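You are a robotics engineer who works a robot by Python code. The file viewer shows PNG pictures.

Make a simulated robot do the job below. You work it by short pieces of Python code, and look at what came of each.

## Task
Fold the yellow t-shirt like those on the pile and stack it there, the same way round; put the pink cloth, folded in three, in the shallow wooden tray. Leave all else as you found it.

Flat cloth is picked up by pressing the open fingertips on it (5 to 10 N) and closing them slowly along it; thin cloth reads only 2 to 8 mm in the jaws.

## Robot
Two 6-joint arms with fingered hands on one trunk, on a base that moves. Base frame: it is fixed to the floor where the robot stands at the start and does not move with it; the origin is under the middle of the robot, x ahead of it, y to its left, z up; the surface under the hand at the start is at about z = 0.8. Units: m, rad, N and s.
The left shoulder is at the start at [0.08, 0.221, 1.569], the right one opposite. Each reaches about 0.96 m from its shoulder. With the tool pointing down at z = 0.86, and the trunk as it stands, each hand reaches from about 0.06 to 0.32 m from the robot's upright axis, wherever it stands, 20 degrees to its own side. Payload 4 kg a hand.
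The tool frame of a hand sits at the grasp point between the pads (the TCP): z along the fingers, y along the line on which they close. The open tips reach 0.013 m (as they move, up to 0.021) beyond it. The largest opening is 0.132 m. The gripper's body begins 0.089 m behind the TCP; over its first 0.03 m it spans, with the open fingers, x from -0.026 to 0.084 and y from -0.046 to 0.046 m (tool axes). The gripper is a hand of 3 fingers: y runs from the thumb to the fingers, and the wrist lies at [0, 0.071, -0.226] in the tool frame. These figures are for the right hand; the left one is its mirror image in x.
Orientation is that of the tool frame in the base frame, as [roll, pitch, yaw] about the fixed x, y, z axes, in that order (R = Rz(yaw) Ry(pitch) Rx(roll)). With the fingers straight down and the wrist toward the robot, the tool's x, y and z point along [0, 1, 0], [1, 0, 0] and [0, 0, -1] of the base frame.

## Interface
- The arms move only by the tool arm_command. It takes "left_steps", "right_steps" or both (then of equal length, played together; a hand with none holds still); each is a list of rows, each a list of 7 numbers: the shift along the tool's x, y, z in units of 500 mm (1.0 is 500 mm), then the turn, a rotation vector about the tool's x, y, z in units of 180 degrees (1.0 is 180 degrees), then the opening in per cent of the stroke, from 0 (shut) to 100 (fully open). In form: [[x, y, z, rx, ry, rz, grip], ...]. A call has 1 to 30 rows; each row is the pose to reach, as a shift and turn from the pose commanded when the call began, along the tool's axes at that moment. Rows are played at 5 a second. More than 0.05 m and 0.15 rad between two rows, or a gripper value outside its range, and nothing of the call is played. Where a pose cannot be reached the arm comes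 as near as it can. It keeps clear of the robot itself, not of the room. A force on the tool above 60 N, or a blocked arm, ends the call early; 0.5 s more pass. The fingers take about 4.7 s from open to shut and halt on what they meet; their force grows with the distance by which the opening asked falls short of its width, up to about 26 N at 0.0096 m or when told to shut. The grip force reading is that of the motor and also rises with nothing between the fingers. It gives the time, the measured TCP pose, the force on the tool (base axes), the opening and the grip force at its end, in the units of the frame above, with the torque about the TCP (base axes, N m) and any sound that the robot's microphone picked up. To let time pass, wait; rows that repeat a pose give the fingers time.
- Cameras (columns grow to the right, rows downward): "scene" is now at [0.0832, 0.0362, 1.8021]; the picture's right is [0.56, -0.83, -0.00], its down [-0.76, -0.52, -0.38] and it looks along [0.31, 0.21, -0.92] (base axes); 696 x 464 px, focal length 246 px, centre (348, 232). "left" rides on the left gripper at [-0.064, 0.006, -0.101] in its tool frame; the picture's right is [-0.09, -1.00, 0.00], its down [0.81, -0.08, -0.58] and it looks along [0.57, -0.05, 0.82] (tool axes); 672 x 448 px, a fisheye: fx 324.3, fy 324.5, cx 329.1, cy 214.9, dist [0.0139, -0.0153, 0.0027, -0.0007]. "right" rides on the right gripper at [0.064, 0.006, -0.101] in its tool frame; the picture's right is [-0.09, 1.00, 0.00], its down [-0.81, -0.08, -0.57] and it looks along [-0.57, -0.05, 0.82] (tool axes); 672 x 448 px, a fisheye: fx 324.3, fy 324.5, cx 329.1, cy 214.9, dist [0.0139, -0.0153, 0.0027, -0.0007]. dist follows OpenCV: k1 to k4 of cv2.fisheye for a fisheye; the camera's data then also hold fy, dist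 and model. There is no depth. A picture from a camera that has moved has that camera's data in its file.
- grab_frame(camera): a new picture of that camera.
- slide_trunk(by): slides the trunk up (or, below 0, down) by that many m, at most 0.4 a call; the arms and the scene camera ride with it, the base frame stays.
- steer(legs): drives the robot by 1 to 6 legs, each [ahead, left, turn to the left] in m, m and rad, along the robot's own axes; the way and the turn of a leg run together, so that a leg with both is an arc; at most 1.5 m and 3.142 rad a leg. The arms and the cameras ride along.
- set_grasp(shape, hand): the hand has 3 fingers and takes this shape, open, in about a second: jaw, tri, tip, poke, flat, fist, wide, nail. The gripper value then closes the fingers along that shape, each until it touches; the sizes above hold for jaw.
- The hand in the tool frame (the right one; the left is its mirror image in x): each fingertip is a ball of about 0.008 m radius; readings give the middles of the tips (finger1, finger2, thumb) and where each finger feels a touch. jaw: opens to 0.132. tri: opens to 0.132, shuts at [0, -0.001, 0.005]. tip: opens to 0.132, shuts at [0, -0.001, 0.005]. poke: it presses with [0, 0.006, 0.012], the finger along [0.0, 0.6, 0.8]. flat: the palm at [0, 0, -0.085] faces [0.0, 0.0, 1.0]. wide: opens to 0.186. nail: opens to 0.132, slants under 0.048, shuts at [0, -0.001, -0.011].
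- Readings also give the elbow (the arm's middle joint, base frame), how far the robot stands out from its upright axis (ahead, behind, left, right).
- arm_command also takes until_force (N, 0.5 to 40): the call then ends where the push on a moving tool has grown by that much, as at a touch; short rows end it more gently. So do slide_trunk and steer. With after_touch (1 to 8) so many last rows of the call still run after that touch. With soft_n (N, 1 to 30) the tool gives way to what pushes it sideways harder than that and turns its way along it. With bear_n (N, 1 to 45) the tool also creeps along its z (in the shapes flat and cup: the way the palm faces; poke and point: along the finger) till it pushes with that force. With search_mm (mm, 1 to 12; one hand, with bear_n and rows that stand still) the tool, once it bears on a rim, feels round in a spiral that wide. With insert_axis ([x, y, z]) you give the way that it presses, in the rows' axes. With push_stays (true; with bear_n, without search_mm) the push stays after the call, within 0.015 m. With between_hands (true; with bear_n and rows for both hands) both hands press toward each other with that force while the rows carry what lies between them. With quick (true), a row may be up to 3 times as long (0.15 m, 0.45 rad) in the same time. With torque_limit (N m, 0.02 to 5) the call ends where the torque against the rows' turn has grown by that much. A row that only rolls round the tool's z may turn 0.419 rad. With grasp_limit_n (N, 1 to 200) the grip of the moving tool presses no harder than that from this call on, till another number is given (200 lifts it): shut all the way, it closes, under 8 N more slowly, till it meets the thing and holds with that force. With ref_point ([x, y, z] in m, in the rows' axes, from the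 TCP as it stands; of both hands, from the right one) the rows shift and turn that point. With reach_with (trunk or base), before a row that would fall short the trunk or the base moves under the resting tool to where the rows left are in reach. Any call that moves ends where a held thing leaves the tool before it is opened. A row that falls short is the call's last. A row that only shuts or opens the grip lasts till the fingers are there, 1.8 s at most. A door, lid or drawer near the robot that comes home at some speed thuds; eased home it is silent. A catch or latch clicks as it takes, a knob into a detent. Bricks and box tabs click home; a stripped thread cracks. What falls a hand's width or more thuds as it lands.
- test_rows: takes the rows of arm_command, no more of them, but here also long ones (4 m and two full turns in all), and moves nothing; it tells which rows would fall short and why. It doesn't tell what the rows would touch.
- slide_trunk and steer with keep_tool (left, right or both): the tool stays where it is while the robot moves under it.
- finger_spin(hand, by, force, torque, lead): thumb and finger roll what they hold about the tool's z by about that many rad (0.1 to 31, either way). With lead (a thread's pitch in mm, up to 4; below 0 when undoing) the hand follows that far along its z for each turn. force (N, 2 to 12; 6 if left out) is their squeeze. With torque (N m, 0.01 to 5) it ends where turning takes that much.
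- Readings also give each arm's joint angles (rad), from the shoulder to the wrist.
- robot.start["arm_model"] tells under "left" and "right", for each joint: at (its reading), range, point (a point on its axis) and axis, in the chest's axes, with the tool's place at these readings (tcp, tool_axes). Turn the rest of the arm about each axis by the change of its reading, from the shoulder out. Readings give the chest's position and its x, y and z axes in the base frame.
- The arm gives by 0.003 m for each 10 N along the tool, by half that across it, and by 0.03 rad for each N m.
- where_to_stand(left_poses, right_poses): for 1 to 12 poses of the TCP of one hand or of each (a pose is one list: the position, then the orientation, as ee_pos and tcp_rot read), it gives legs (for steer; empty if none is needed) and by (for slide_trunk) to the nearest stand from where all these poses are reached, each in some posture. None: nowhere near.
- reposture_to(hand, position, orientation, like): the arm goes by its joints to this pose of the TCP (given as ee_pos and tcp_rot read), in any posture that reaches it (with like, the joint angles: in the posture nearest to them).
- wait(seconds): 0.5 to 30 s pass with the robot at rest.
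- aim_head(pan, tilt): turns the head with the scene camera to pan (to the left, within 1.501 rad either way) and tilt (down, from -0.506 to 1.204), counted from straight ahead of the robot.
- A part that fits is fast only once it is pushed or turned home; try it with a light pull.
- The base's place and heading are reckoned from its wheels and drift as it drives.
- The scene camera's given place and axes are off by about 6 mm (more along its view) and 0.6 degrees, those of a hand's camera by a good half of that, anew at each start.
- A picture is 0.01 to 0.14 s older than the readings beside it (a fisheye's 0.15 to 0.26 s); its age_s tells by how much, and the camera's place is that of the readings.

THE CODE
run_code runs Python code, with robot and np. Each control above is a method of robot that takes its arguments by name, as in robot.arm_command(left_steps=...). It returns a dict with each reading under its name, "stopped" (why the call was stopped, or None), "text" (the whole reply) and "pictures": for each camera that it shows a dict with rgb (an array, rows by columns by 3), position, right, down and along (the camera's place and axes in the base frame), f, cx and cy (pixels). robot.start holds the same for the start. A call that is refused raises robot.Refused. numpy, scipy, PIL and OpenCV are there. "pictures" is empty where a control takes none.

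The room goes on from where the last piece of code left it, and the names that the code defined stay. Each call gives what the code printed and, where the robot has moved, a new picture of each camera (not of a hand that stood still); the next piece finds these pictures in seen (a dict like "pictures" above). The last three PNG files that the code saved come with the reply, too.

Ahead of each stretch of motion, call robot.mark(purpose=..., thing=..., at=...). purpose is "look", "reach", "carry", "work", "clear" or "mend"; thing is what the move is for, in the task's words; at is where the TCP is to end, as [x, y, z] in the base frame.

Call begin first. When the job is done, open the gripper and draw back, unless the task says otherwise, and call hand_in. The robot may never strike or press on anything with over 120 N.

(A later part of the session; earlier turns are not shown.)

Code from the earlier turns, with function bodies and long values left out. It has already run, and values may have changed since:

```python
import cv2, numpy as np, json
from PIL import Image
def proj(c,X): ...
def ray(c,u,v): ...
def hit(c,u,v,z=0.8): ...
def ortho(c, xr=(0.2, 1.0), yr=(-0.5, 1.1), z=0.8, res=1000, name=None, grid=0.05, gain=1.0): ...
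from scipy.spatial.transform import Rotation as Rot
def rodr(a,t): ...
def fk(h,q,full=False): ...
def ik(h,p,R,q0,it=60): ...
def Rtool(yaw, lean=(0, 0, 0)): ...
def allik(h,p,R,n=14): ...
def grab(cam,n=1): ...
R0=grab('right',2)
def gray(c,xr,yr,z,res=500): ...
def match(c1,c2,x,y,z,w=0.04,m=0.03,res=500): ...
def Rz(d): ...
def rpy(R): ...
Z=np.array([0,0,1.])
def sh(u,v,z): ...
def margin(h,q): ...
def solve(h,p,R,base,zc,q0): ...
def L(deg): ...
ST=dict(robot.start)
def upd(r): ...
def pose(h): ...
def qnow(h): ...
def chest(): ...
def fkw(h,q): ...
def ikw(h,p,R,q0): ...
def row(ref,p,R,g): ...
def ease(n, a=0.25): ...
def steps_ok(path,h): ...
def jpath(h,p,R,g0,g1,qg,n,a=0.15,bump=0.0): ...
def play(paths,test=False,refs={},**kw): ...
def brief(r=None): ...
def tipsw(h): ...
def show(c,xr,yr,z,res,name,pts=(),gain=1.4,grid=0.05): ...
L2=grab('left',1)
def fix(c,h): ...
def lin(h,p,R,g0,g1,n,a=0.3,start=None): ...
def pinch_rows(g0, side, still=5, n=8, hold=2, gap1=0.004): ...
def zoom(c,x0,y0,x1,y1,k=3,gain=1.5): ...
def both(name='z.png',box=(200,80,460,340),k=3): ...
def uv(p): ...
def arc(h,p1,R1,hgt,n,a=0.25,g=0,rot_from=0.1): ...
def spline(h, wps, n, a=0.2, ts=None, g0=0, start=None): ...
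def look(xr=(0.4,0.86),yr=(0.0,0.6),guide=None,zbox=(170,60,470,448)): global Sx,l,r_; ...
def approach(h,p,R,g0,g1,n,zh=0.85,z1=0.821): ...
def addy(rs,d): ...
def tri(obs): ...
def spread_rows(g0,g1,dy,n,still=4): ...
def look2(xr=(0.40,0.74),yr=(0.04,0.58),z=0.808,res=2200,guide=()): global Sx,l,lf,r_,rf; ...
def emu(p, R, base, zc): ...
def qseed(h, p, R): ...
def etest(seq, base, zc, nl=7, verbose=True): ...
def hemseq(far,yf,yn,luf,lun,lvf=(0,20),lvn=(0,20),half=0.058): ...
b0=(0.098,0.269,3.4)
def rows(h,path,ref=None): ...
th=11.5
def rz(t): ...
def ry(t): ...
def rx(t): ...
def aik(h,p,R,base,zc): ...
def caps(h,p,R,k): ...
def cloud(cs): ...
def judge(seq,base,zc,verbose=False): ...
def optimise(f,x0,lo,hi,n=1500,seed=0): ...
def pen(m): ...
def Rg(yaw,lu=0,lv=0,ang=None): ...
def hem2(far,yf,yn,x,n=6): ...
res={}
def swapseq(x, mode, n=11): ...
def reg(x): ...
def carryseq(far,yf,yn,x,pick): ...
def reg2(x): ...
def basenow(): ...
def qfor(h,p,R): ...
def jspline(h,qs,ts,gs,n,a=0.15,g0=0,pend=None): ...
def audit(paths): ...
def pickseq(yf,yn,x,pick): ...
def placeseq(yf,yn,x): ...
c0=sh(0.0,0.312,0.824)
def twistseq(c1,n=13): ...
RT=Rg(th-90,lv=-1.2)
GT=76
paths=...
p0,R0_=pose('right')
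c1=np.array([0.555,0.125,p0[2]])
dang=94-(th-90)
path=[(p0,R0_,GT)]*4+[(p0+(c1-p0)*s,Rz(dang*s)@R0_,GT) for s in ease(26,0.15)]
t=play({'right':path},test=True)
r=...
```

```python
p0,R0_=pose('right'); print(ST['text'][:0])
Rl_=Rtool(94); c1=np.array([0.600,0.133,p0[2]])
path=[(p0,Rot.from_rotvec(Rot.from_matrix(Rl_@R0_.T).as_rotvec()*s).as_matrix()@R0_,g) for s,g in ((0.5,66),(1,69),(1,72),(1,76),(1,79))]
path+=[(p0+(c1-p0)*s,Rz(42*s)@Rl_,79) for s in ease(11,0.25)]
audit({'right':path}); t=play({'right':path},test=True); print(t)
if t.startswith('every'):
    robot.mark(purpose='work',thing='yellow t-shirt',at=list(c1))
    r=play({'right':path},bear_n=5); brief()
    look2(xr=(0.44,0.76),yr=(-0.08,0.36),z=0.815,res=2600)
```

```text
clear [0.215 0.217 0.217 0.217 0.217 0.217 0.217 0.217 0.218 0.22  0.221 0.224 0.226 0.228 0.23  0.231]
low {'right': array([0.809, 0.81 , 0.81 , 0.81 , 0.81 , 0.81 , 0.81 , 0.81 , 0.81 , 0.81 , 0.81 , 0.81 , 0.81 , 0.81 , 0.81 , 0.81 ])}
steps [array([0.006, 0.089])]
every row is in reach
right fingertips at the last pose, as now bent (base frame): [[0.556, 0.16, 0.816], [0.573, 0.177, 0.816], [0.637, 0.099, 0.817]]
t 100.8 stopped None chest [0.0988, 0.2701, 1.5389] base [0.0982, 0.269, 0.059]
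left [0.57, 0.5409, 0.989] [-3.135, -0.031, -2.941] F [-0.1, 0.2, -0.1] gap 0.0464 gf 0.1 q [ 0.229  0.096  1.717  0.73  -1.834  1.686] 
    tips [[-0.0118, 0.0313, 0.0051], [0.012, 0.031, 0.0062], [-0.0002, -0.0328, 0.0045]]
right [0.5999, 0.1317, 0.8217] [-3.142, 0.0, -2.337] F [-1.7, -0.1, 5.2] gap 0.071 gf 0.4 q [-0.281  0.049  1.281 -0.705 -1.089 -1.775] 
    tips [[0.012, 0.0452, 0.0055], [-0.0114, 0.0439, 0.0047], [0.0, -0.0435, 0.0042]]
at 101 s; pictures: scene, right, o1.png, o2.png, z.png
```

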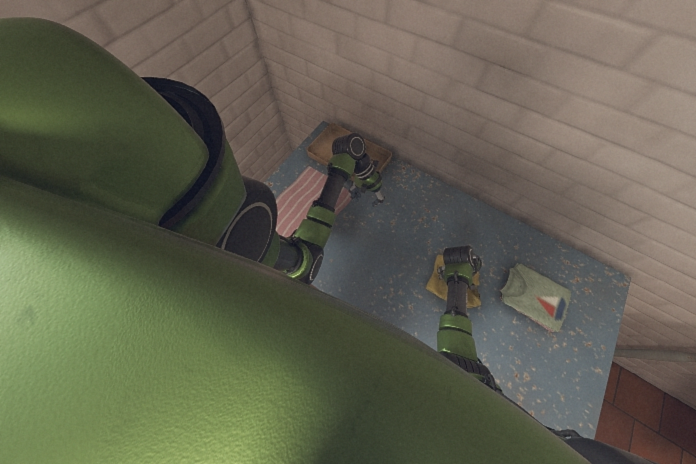

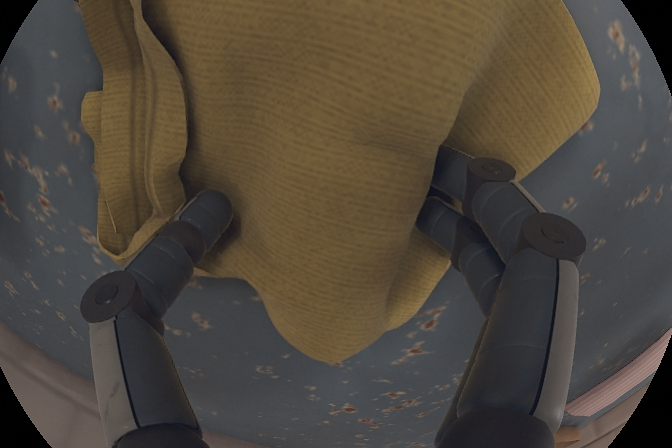

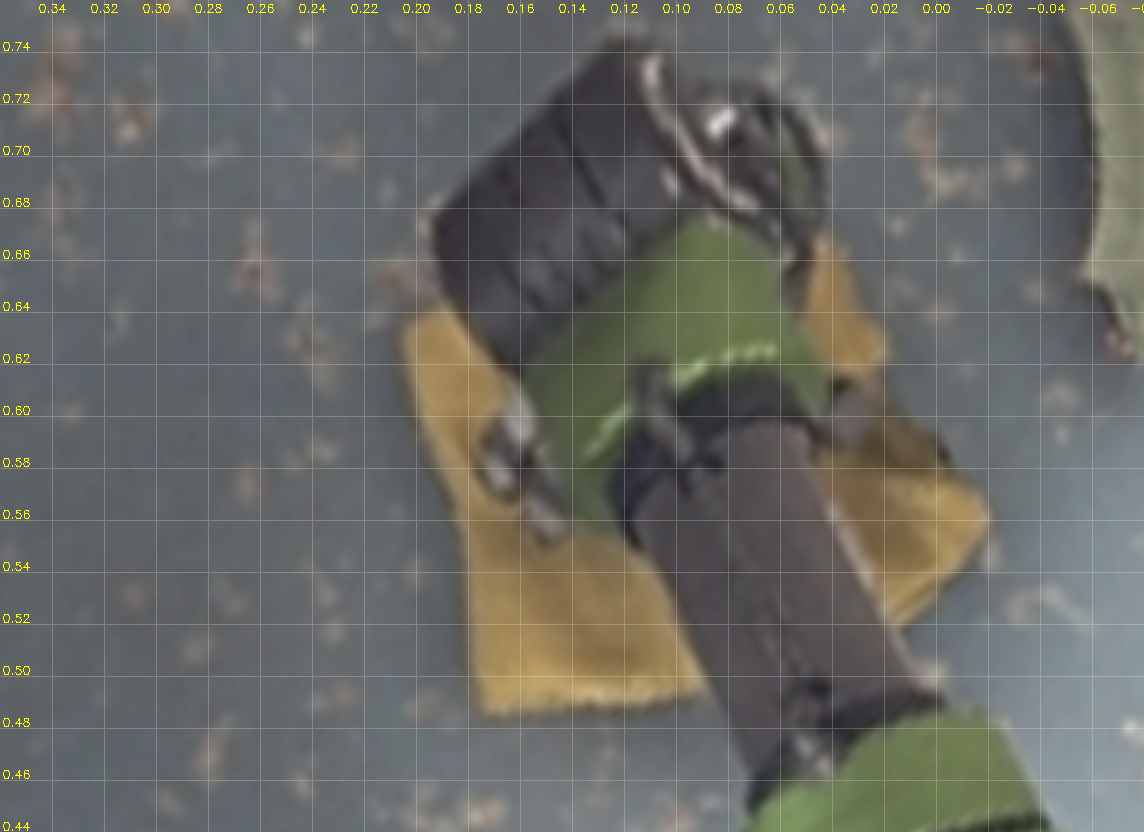

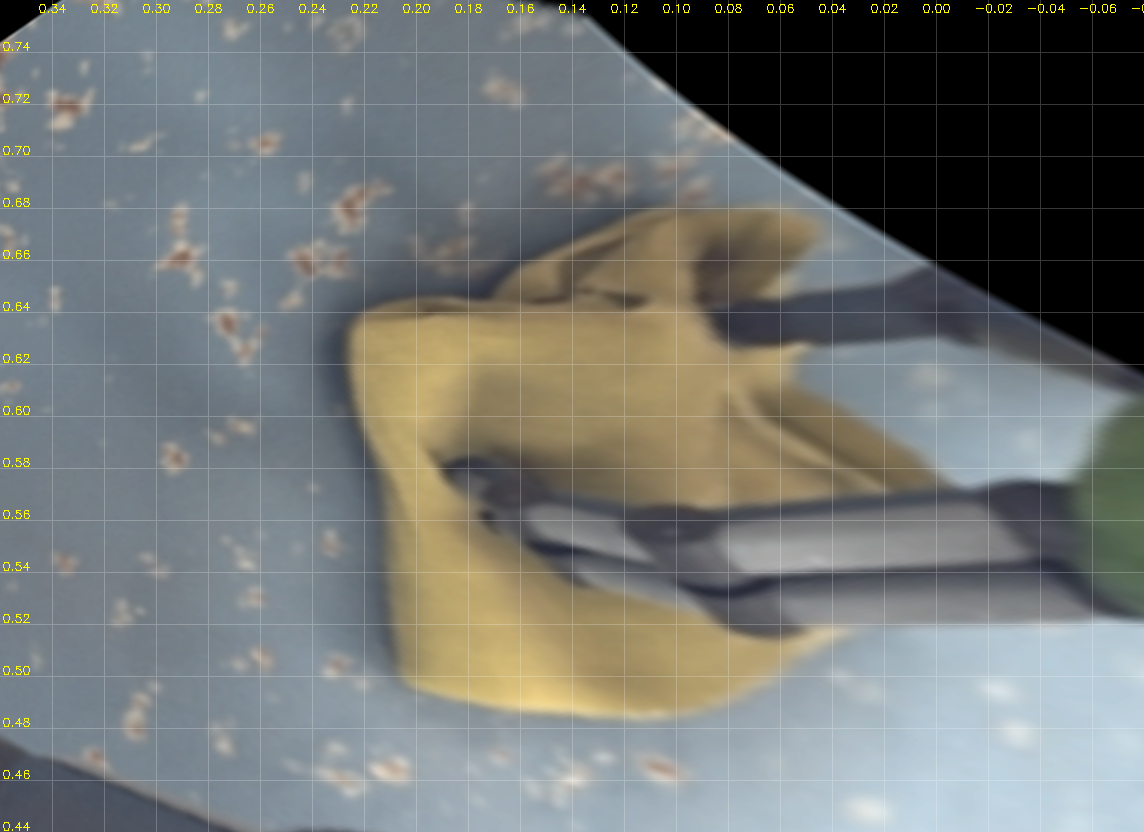

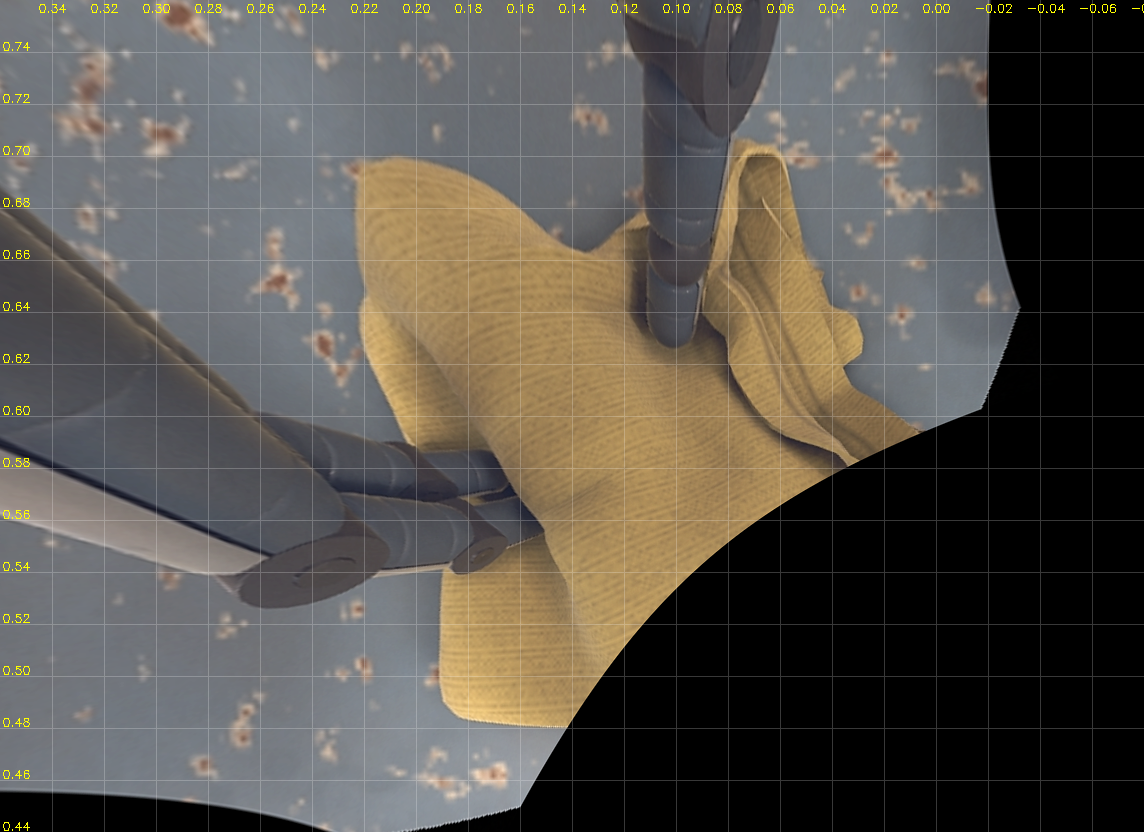

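```python
print(ST['text'])
p0,R0_=pose('right')
path=spline('right',[(p0+Z*0.02,R0_,79),(p0+Z*0.055+[-0.012,0.008,0],Rz(-4)@R0_,79),(p0+Z*0.095+[-0.075,0.05,0],Rg(112,-14,0,15),66)],10,g0=79)
audit({'right':path}); t=play({'right':path},test=True); print(t)
if t.startswith('every'):
    robot.mark(purpose='clear',thing='yellow t-shirt',at=list(path[-1][0]))
    r=play({'right':path}); brief()
    look2(xr=(0.44,0.76),yr=(-0.08,0.36),z=0.815,res=2600)
```

```text
time_s: 100.8
left_ee_pos: [0.57, 0.5409, 0.989]
left_tcp_rot: [-3.135, -0.031, -2.941]
left_contact_force: [-0.1, 0.2, -0.1]
left_moment: [-0.04, -0.02, -0.01]
left_finger_gap: 0.0464
left_grip_force: 0.1
left_shape: jaw
left_fingertips: [[-0.0118, 0.0313, 0.0051], [0.012, 0.031, 0.0062], [-0.0002, -0.0328, 0.0045]]
left_joint angles: [0.229, 0.096, 0.0, 1.717, 0.73, -1.834, 1.686]
left_elbow: [0.234, 0.515, 1.169]
right_ee_pos: [0.5999, 0.1317, 0.8217]
right_tcp_rot: [-3.142, 0.0, -2.337]
right_contact_force: [-1.7, -0.1, 5.2]
right_moment: [0.15, 0.04, -0.02]
right_finger_gap: 0.071
right_grip_force: 0.4
right_shape: jaw
right_fingertips: [[0.012, 0.0452, 0.0055], [-0.0114, 0.0439, 0.0047], [0.0, -0.0435, 0.0042]]
right_joint angles: [-0.281, 0.049, 0.0, 1.281, -0.705, -1.089, -1.775]
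right_elbow: [0.243, 0.072, 1.166]
right joints allow a turn about the tool's z of: [5.236, -0.873]
trunk travel left (down, up): [-0.791, 0.049]
robot x, y, heading: [0.0982, 0.269, 0.059]
stands out: [0.58, 0.29, 0.37, 0.31]
chest position: [0.0988, 0.2701, 1.5389]
chest axes: [[0.9982, 0.0595, -0.0015], [-0.0595, 0.9982, -0.0005], [0.0014, 0.0006, 1.0]]
head pan, tilt: [0.6, 1.178]
clear [0.232 0.232 0.232 0.232 0.231 0.227 0.225 0.224 0.222 0.214]
low {'right': array([0.81 , 0.815, 0.822, 0.832, 0.845, 0.859, 0.872, 0.885, 0.896, 0.899])}
steps [array([0.032, 0.16 ])]
every row is in reach
right fingertips at the last pose, as now bent (base frame): [[0.499, 0.221, 0.906], [0.521, 0.229, 0.912], [0.542, 0.143, 0.912]]
Traceback (most recent call last):
  File "code45", line 8, in <module>
    r=play({'right':path}); brief()
  File "code9", line 23, in play
    return upd(robot.arm_command(**a,**kw))
               ~~~~~~~~~~~~~~~~~^^^^^^^^^^
Refused: row 8 steps farther than a row can; nothing moved
at 101 s; pictures: scene
```

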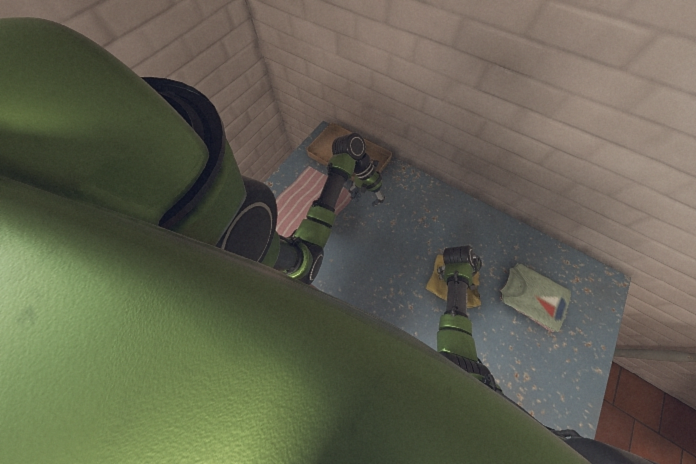

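```python
p0,R0_=pose('right')
path=[(p0+Z*0.003,R0_,60),(p0+Z*0.004,R0_,65),(p0+Z*0.005,R0_,70),(p0+Z*0.006,R0_,75),(p0+Z*0.008,R0_,80)]
path+=spline('right',[(p0+Z*0.028,R0_,86),(p0+Z*0.06+[-0.012,0.008,0],Rz(-5)@R0_,86),(p0+Z*0.095+[-0.075,0.05,0],Rg(112,-14,0,15),70)],12,g0=80,start=path[-1][:2])
audit({'right':path}); t=play({'right':path},test=True); print(t)
if t.startswith('every'):
    robot.mark(purpose='clear',thing='yellow t-shirt',at=list(path[-1][0]))
    r=play({'right':path}); brief()
    look2(xr=(0.44,0.76),yr=(-0.08,0.36),z=0.815,res=2600)
```

```text
clear [0.232 0.232 0.232 0.232 0.232 0.232 0.232 0.232 0.232 0.232 0.231 0.228 0.226 0.224 0.224 0.219 0.214]
low {'right': array([0.812, 0.813, 0.814, 0.815, 0.817, 0.818, 0.821, 0.827, 0.834, 0.842, 0.852, 0.862, 0.872, 0.881, 0.891, 0.897, 0.899])}
steps [array([0.027, 0.129])]
every row is in reach
right fingertips at the last pose, as now bent (base frame): [[0.499, 0.221, 0.906], [0.521, 0.229, 0.912], [0.542, 0.143, 0.912]]
t 105.1 stopped None chest [0.0992, 0.2699, 1.5389] base [0.0982, 0.269, 0.059]
left [0.5704, 0.5408, 0.9889] [-3.135, -0.033, -2.941] F [0.0, 0.0, 0.1] gap 0.0464 gf 0.1 q [ 0.229  0.096  1.717  0.73  -1.834  1.686] 
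    tips [[-0.0118, 0.0313, 0.0051], [0.012, 0.031, 0.0062], [-0.0002, -0.0328, 0.0045]]
right [0.5253, 0.1826, 0.9153] [-3.111, 0.248, -2.752] F [-0.9, -1.0, -0.2] gap 0.0917 gf 0.0 q [-0.557 -0.187  1.777 -0.763 -1.555 -1.25 ] 
    tips [[0.0113, 0.053, 0.0056], [-0.0123, 0.0547, 0.0048], [-0.0003, -0.0547, 0.0041]]
at 105 s; pictures: scene, right, o1.png, o2.png, z.png
```

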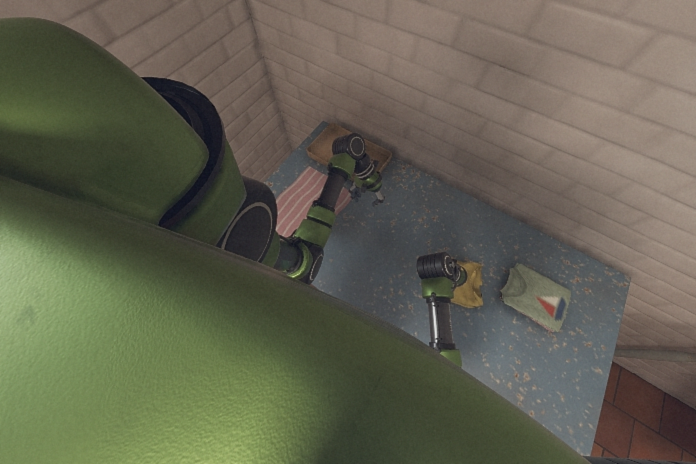

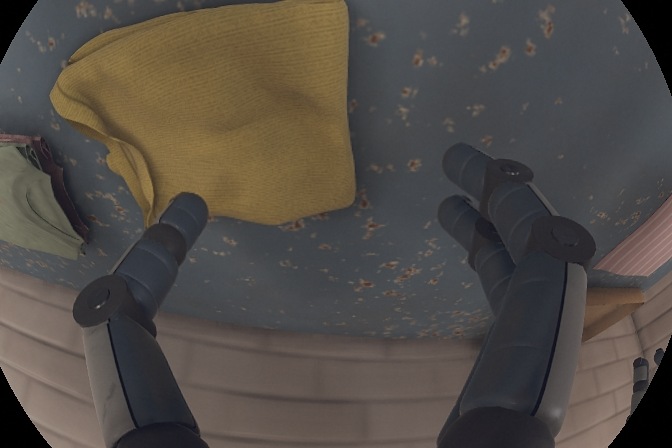

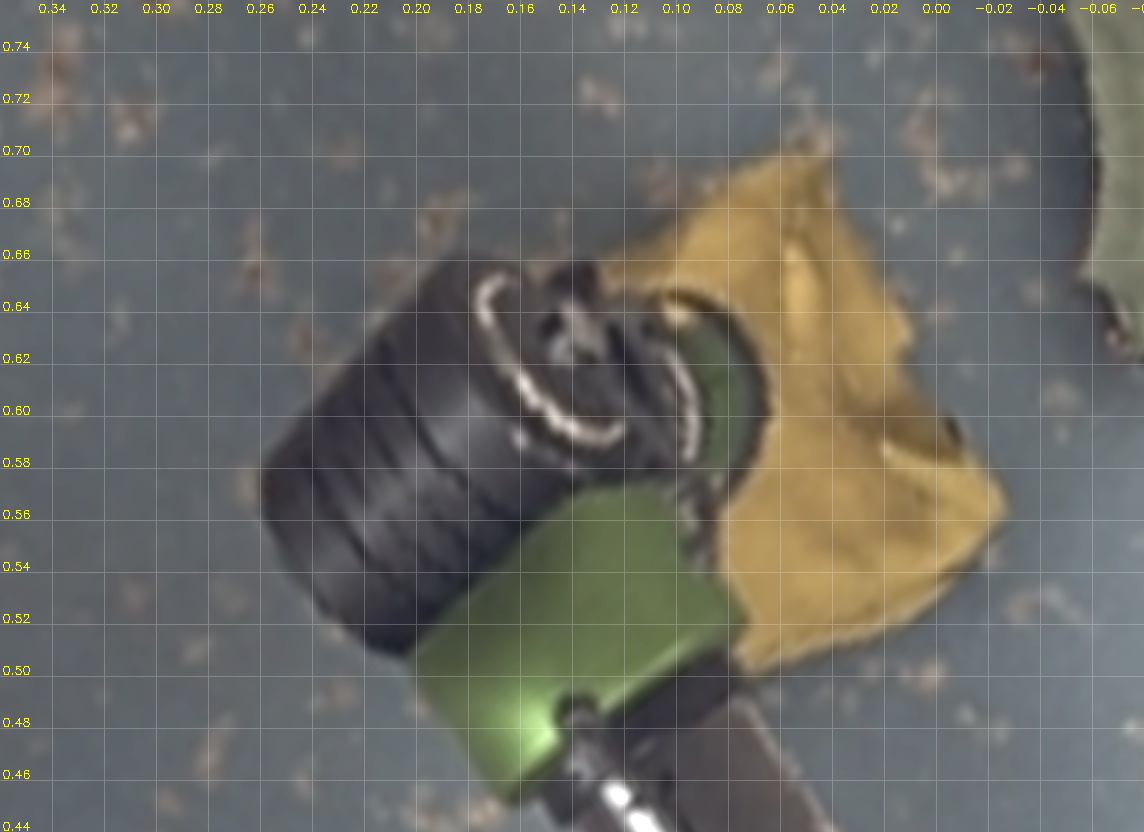

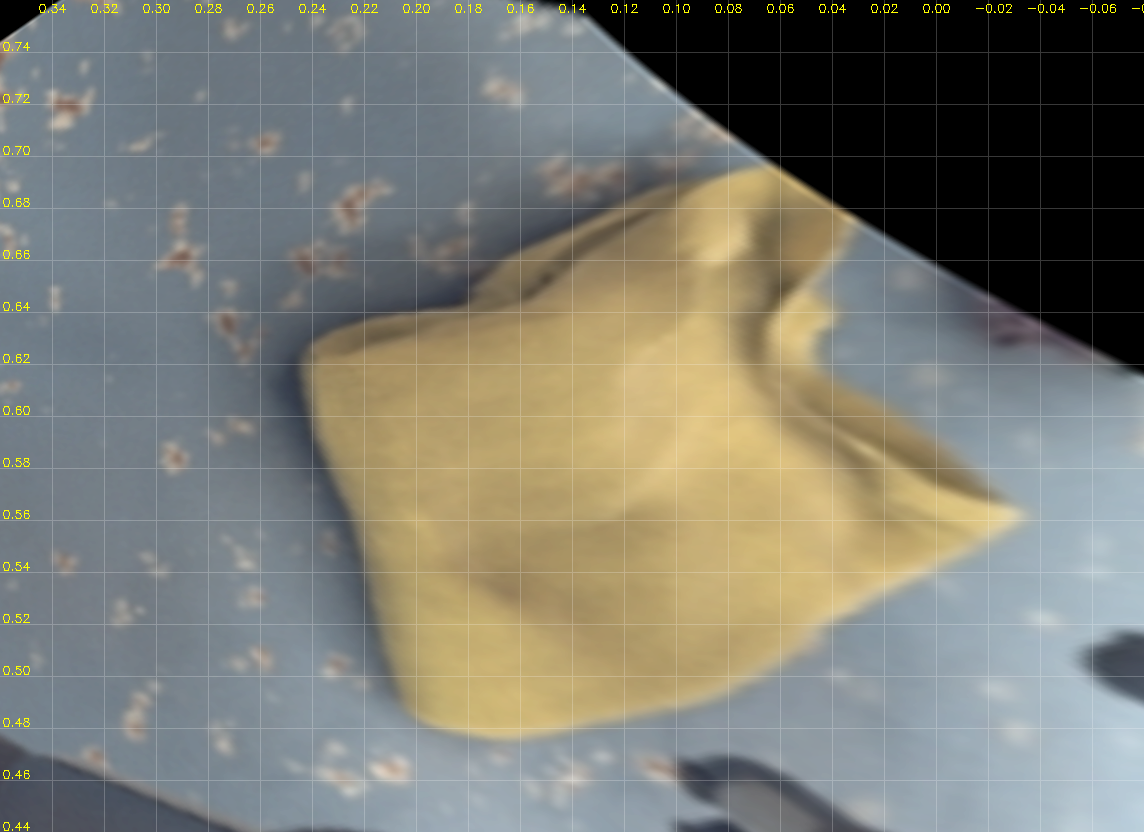

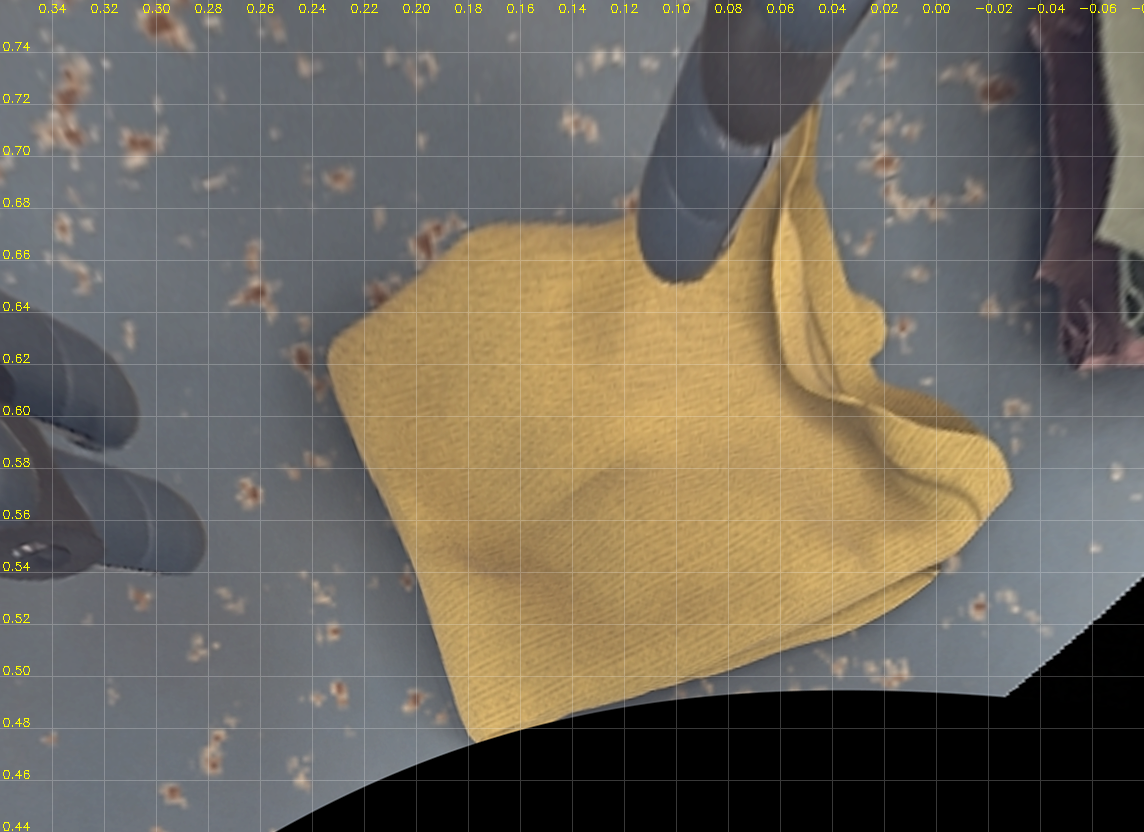

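```python
FA=20.0; F0=np.array([0.551,0.209,0]); fe=Rz(FA)@np.array([1.,0,0]); fn=Rz(FA)@np.array([0,1.,0]); HS=0.056
b0,zc0=basenow()
def pair(c,ang,lul,lvl,lur,lvr,hs=HS):
    e=Rz(ang)@np.array([1.,0,0])
    return {'left':(c+hs*e,Rg(ang+90,lul,lvl,ang)),'right':(c-hs*e,Rg(ang+90,lur,lvr,ang))}
def seqA(x):
    c=F0-0.018*fn
    return [pair(c+Z*0.87,FA,x[0],8,x[1],4),pair(c+Z*0.818,FA,x[0],8,x[1],4),pair(c-0.05*fn+Z*0.95,FA,(x[0]+x[2])/2,(8+x[4])/2,(x[1]+x[3])/2,(4+x[5])/2),pair(c-0.14*fn+Z*1.085,x[6],x[2],x[4],x[3],x[5])]
def seqB(x):
    base=x[7:10]; rel=x[6]-b0[2]
    return [pair(np.array([0.703,-0.045,1.075]),4,x[2],x[10],x[3],x[11]),pair(np.array([0.710,-0.15,0.96]),4,(x[2]+x[12])/2,(x[10]+x[14])/2,(x[3]+x[13])/2,(x[11]+x[15])/2),pair(np.array([0.716,-0.245,0.865]),4,x[12],x[14],x[13],x[15]),pair(np.array([0.719,-0.295,0.862]),4,x[12],x[14]+12,x[13],x[15]+12)]
def f(x):
    return pen(judge(seqA(x),b0,zc0))+pen(judge(seqB(x),x[7:10],zc0))+3e-4*(x[0]**2+x[1]**2+(x[0]-x[2])**2+(x[1]-x[3])**2+(x[0]-x[12])**2+(x[1]-x[13])**2)+2e-4*((x[14]+20)**2+(x[15]+20)**2+(x[4]-x[5])**2/3+(x[10]-x[11])**2/3+(x[4]-x[10])**2/3+(x[5]-x[11])**2/3)+1e-3*(x[6]-b0[2]-(4-x[9]))**2
x,fx=optimise(f,[0,-22,0,-24,15,-10,22,.2,-.06,-18,15,-10,-3,-24,-10,-20],[-20,-40,-25,-45,-35,-35,10,.12,-.07,-22,-35,-35,-25,-45,-35,-35],[15,0,15,0,35,35,35,.205,.1,5,35,35,15,0,15,15],2500)
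XP=x; print(round(fx,2),x.round(2).tolist()); judge(seqA(x),b0,zc0,True); judge(seqB(x),x[7:10],zc0,True);
```

```text
0.21 [-3.07, -16.19, -4.32, -26.98, 11.95, 1.91, 28.92, 0.2, -0.05, -22.0, 21.78, -8.95, -6.44, -18.29, -15.39, -23.01]
clr 0.025 ('l', [-0.5, 0.21, 1.18, 0.72, -0.84, 2.01], np.float64(0.084)) ('r', [-0.61, -0.22, 1.65, -0.82, -1.49, -1.07], np.float64(0.179))
clr 0.028 ('l', [-0.5, 0.28, 0.92, 0.86, -0.71, 1.81], np.float64(0.046)) ('r', [-0.61, -0.17, 1.45, -0.83, -1.38, -0.95], np.float64(0.134))
clr 0.040 ('l', [-0.57, 0.26, 1.34, 0.61, -0.94, 2.21], np.float64(0.113)) ('r', [-0.43, -0.33, 1.96, -0.8, -1.43, -1.27], np.float64(0.259))
clr 0.052 ('l', [-0.7, 0.43, 1.48, 0.32, -1.05, 2.66], np.float64(0.14)) ('r', [0.06, -0.32, 2.34, -0.44, -1.28, -1.95], np.float64(0.37))
clr 0.024 ('l', [0.33, 0.02, 1.93, 1.05, -1.59, 1.91], np.float64(0.251)) ('r', [-1.03, 0.21, 1.78, -0.73, -1.89, -1.06], np.float64(0.212))
clr 0.031 ('l', [-0.08, 0.12, 1.58, 0.62, -1.26, 2.01], np.float64(0.163)) ('r', [-0.73, 0.05, 1.67, -0.51, -1.53, -1.13], np.float64(0.184))
clr 0.025 ('l', [-0.36, 0.49, 0.81, 0.28, -0.94, 2.21], np.float64(0.032)) ('r', [-0.41, 0.07, 1.38, -0.33, -1.2, -1.36], np.float64(0.119))
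clr 0.030 ('l', [-0.36, 0.52, 0.74, 0.52, -0.77, 2.06], np.float64(0.025)) ('r', [-0.4, 0.08, 1.36, -0.54, -1.19, -1.33], np.float64(0.117))
at 105 s; pictures: none, as the robot has not moved
```

```python
def stand(**k):
    r=robot.where_to_stand(**k); legs=r.get('legs')
    if legs is None: return None
    x,y,a=ST['robot x, y, heading']
    for d,l_,t in legs:
        m=a+t/2; x+=d*np.cos(m)-l_*np.sin(m); y+=d*np.sin(m)+l_*np.cos(m); a+=t
    return round(x,3),round(y,3),round(np.degrees(a),1),r.get('by')
for y in (-0.1,-0.2,-0.3,-0.4,-0.5):
    print('L+R',y,stand(left_poses=[[0.95,y+0.2,0.85]+rpy(Rtool(190))],right_poses=[[0.95,y-0.2,0.85]+rpy(Rtool(170))]))
for y in (0.6,0.7,0.8,0.9,1.0):
    print('L+R',y,stand(left_poses=[[0.92,y+0.2,0.85]+rpy(Rtool(190))],right_poses=[[0.92,y-0.2,0.85]+rpy(Rtool(170))]))
sB=seqB(XP)
print(stand(left_poses=[list(s['left'][0])+rpy(s['left'][1]) for s in sB],right_poses=[list(s['right'][0])+rpy(s['right'][1]) for s in sB]))
Image.fromarray(np.hstack([zoom(R0,40,0,200,200,4,2.0),zoom(L2,40,0,200,200,4,2.0)])).save('z.png')
```

```text
L+R -0.1 (np.float64(0.27), np.float64(-0.097), np.float64(3.4), -0.3)
L+R -0.2 (np.float64(0.261), np.float64(0.053), np.float64(3.4), -0.4)
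L+R -0.3 (np.float64(0.27), np.float64(-0.097), np.float64(3.4), -0.3)
L+R -0.4 (np.float64(0.68), np.float64(-0.673), np.float64(3.4), 0.0)
L+R -0.5 (np.float64(0.605), np.float64(-0.678), np.float64(3.4), 0.0)
L+R 0.6 (np.float64(0.23), np.float64(0.577), np.float64(3.4), -0.3)
L+R 0.7 (np.float64(0.239), np.float64(0.428), np.float64(3.4), -0.4)
L+R 0.8 (np.float64(0.23), np.float64(0.577), np.float64(3.4), -0.3)
L+R 0.9 (np.float64(0.23), np.float64(0.577), np.float64(3.4), -0.4)
L+R 1.0 None
(np.float64(0.107), np.float64(0.119), np.float64(-56.6), -0.3)
at 105 s; pictures: scene, z.png
```

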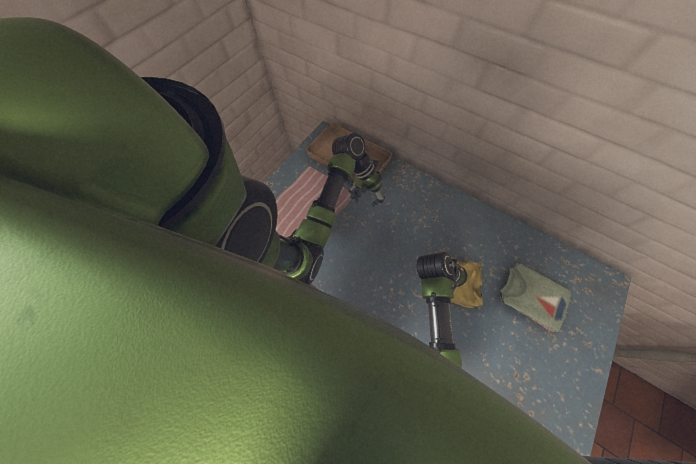

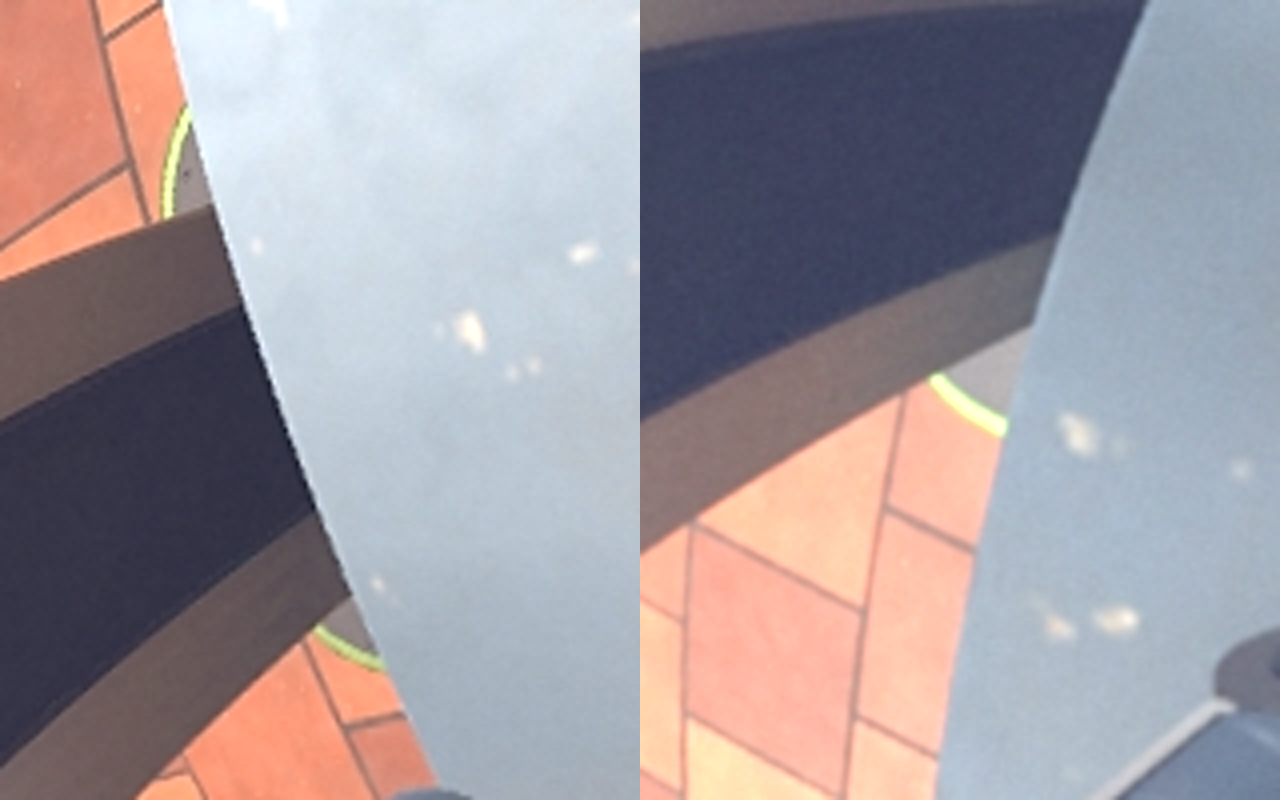

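```python
G2=33; cP=F0-0.018*fn
hv=pair(cP+Z*0.862,FA,-2,8,-18,4)
paths={'left':spline('left',[(hv['left'][0]+[0.005,0.07,0.035],hv['left'][1],G2),hv['left']+(G2,)],14,ts=[0.72,1],g0=35),
       'right':spline('right',[(hv['right'][0]+[-0.008,0,0.02],hv['right'][1],G2+4),hv['right']+(G2,)],14,ts=[0.65,1],g0=70)}
audit(paths); t=play(paths,test=True); print(t)
if t.startswith('every'):
    robot.mark(purpose='reach',thing='yellow t-shirt',at=list(hv['left'][0]))
    r=play(paths); brief()
    look2(xr=(0.44,0.72),yr=(-0.04,0.32),z=0.81,res=2800,guide=list(tipsw('left'))+list(tipsw('right')))
```

```text
clear [0.211 0.203 0.19  0.172 0.155 0.139 0.124 0.108 0.092 0.075 0.059 0.045 0.036 0.033]
low {'left': array([0.973, 0.967, 0.956, 0.944, 0.933, 0.921, 0.909, 0.897, 0.885, 0.873, 0.862, 0.852, 0.846, 0.844]), 'right': array([0.897, 0.895, 0.89 , 0.886, 0.881, 0.876, 0.872, 0.867, 0.862, 0.857, 0.852, 0.847, 0.844, 0.843])}
steps [array([0.038, 0.027]), array([0.007, 0.011])]
every row is in reach
left fingertips at the last pose, as now bent (base frame): [[0.611, 0.244, 0.852], [0.588, 0.236, 0.85], [0.621, 0.18, 0.861]]
right fingertips at the last pose, as now bent (base frame): [[0.477, 0.221, 0.849], [0.498, 0.229, 0.857], [0.524, 0.122, 0.862]]
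t 109.2 stopped None chest [0.0991, 0.2687, 1.5389] base [0.0982, 0.269, 0.059]
left [0.6093, 0.2116, 0.8603] [-3.004, 0.029, -2.788] F [-0.7, 0.4, 0.2] gap 0.0433 gf 0.0 q [-0.499  0.22   1.148  0.747 -0.84   1.988] 
    tips [[-0.0123, 0.0299, 0.0043], [0.0125, 0.0303, 0.0068], [0.0003, -0.0315, 0.0044]]
right [0.5048, 0.1734, 0.8617] [-3.07, 0.315, -2.774] F [-1.3, -1.1, 0.0] gap 0.0445 gf 0.1 q [-0.62  -0.234  1.639 -0.827 -1.459 -1.009] 
    tips [[0.0118, 0.03, 0.0045], [-0.0123, 0.0303, 0.005], [0.0007, -0.0315, 0.0034]]
at 109 s; pictures: scene, right, left, o1.png, o2.png, z.png
```

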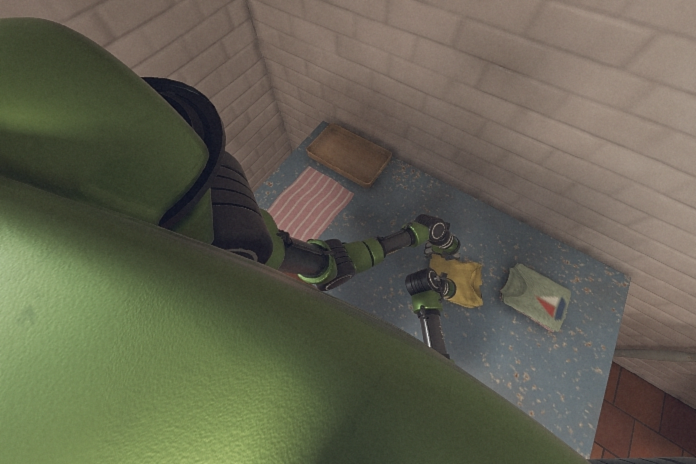

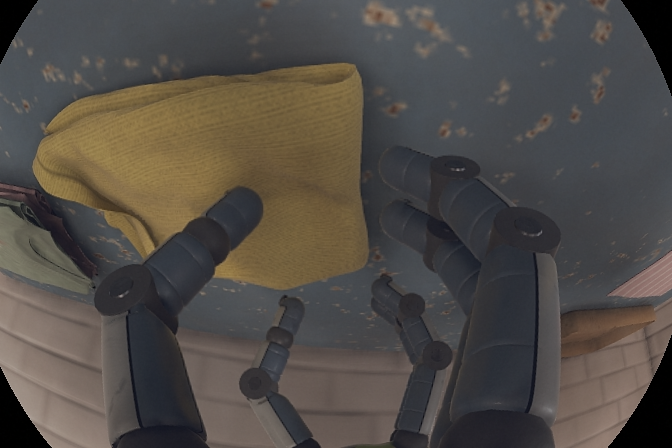

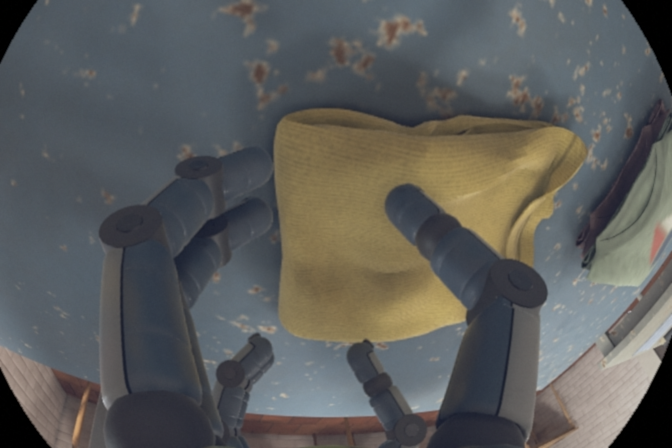

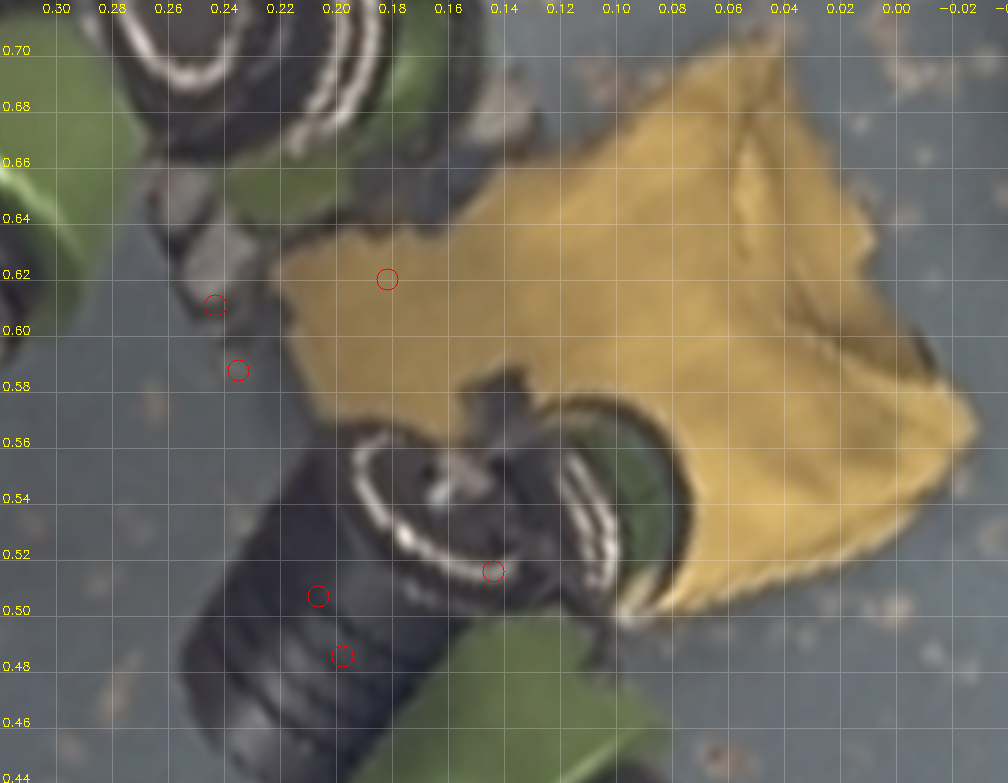

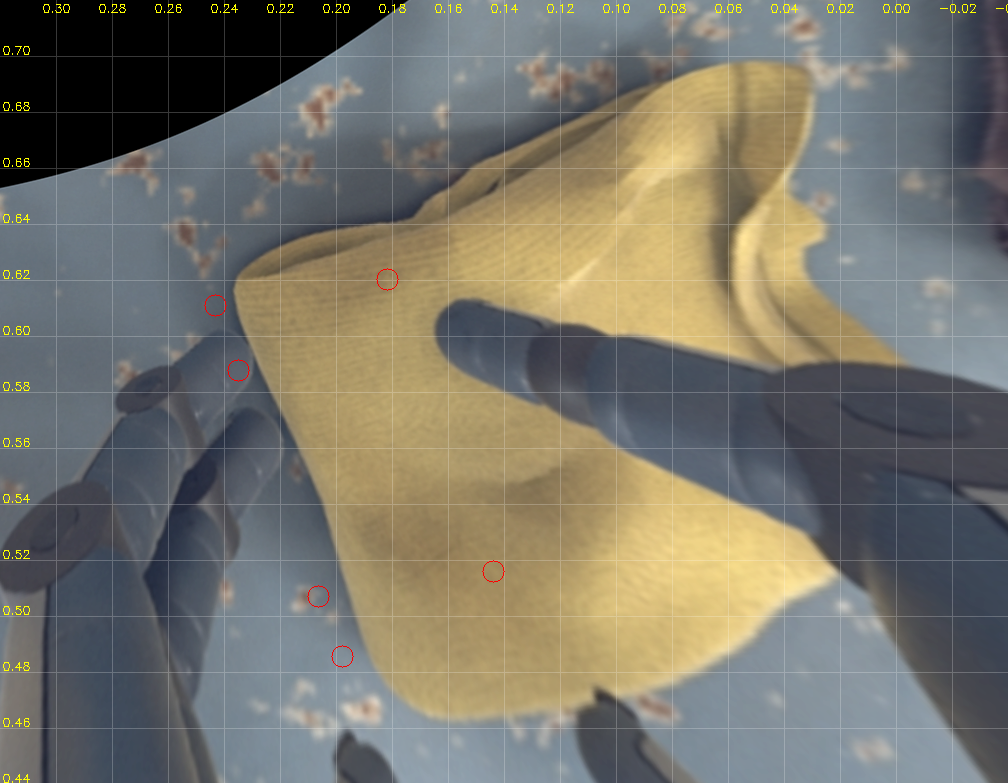

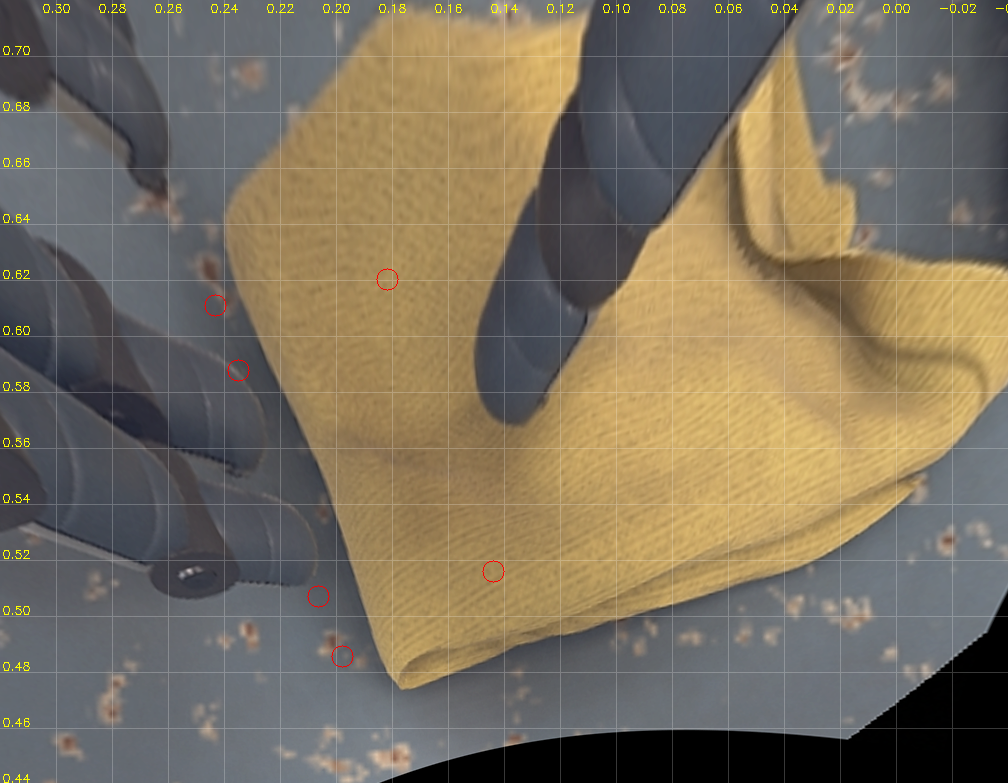

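```python
pL=hv['left'][0]-0.004*fe+0.002*fn; pL[2]=0.826; pR=hv['right'][0]-0.002*fe-0.001*fn; pR[2]=0.827
paths={'left':lin('left',pL,hv['left'][1],G2,G2,5),'right':lin('right',pR,hv['right'][1],G2,G2,5)}
audit(paths); t=play(paths,test=True); print(t)
if t.startswith('every'):
    robot.mark(purpose='reach',thing='yellow t-shirt',at=list(pL-Z*0.008))
    r=play(paths); brief()
    if r['stopped'] is None:
        r=upd(robot.arm_command(left_steps=pinch_rows(G2,-1,still=4,n=9,gap1=0.014),right_steps=pinch_rows(G2,-1,still=4,n=9,gap1=0.014),bear_n=7)); brief(); both();
```

```text
clear [0.033 0.034 0.035 0.036 0.036]
low {'left': array([0.84 , 0.831, 0.821, 0.812, 0.808]), 'right': array([0.84 , 0.831, 0.821, 0.812, 0.808])}
steps [array([0.01 , 0.002]), array([0.01 , 0.001])]
every row is in reach
left fingertips at the last pose, as now bent (base frame): [[0.607, 0.243, 0.818], [0.585, 0.235, 0.816], [0.617, 0.182, 0.827]]
right fingertips at the last pose, as now bent (base frame): [[0.483, 0.196, 0.816], [0.504, 0.204, 0.824], [0.514, 0.143, 0.825]]
t 110.6 stopped None chest [0.0991, 0.2687, 1.5389] base [0.0982, 0.269, 0.059]
left [0.6059, 0.212, 0.8269] [-3.007, 0.038, -2.789] F [0.3, -0.1, 0.3] gap 0.0433 gf 0.0 q [-0.506  0.248  1.004  0.817 -0.75   1.88 ] 
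    tips [[-0.0123, 0.0299, 0.0043], [0.0125, 0.0303, 0.0068], [0.0003, -0.0315, 0.0044]]
right [0.5025, 0.1719, 0.8271] [-3.07, 0.315, -2.774] F [-1.2, -0.6, 0.0] gap 0.0445 gf 0.0 q [-0.621 -0.211  1.511 -0.84  -1.391 -0.93 ] 
    tips [[0.0118, 0.03, 0.0045], [-0.0123, 0.0303, 0.005], [0.0007, -0.0315, 0.0034]]
t 114.7 stopped None chest [0.0974, 0.2693, 1.539] base [0.0982, 0.269, 0.059]
left [0.6119, 0.1967, 0.8176] [-3.005, 0.038, -2.787] F [-0.6, 2.4, 5.7] gap 0.0144 gf 26.2 q [-0.531  0.312  0.878  0.862 -0.691  1.833] 
    tips [[-0.0117, 0.0121, 0.0048], [0.0122, 0.0116, 0.0031], [0.0004, -0.0088, -0.0005]]
right [0.5118, 0.1585, 0.8176] [-3.07, 0.315, -2.774] F [-3.1, 0.1, 6.4] gap 0.0148 gf 25.9 q [-0.559 -0.201  1.471 -0.852 -1.326 -0.948] 
    tips [[0.0123, 0.0118, 0.0044], [-0.0124, 0.0111, 0.003], [-0.0003, -0.008, 0.0001]]
at 115 s; pictures: scene, right, left, z.png
```

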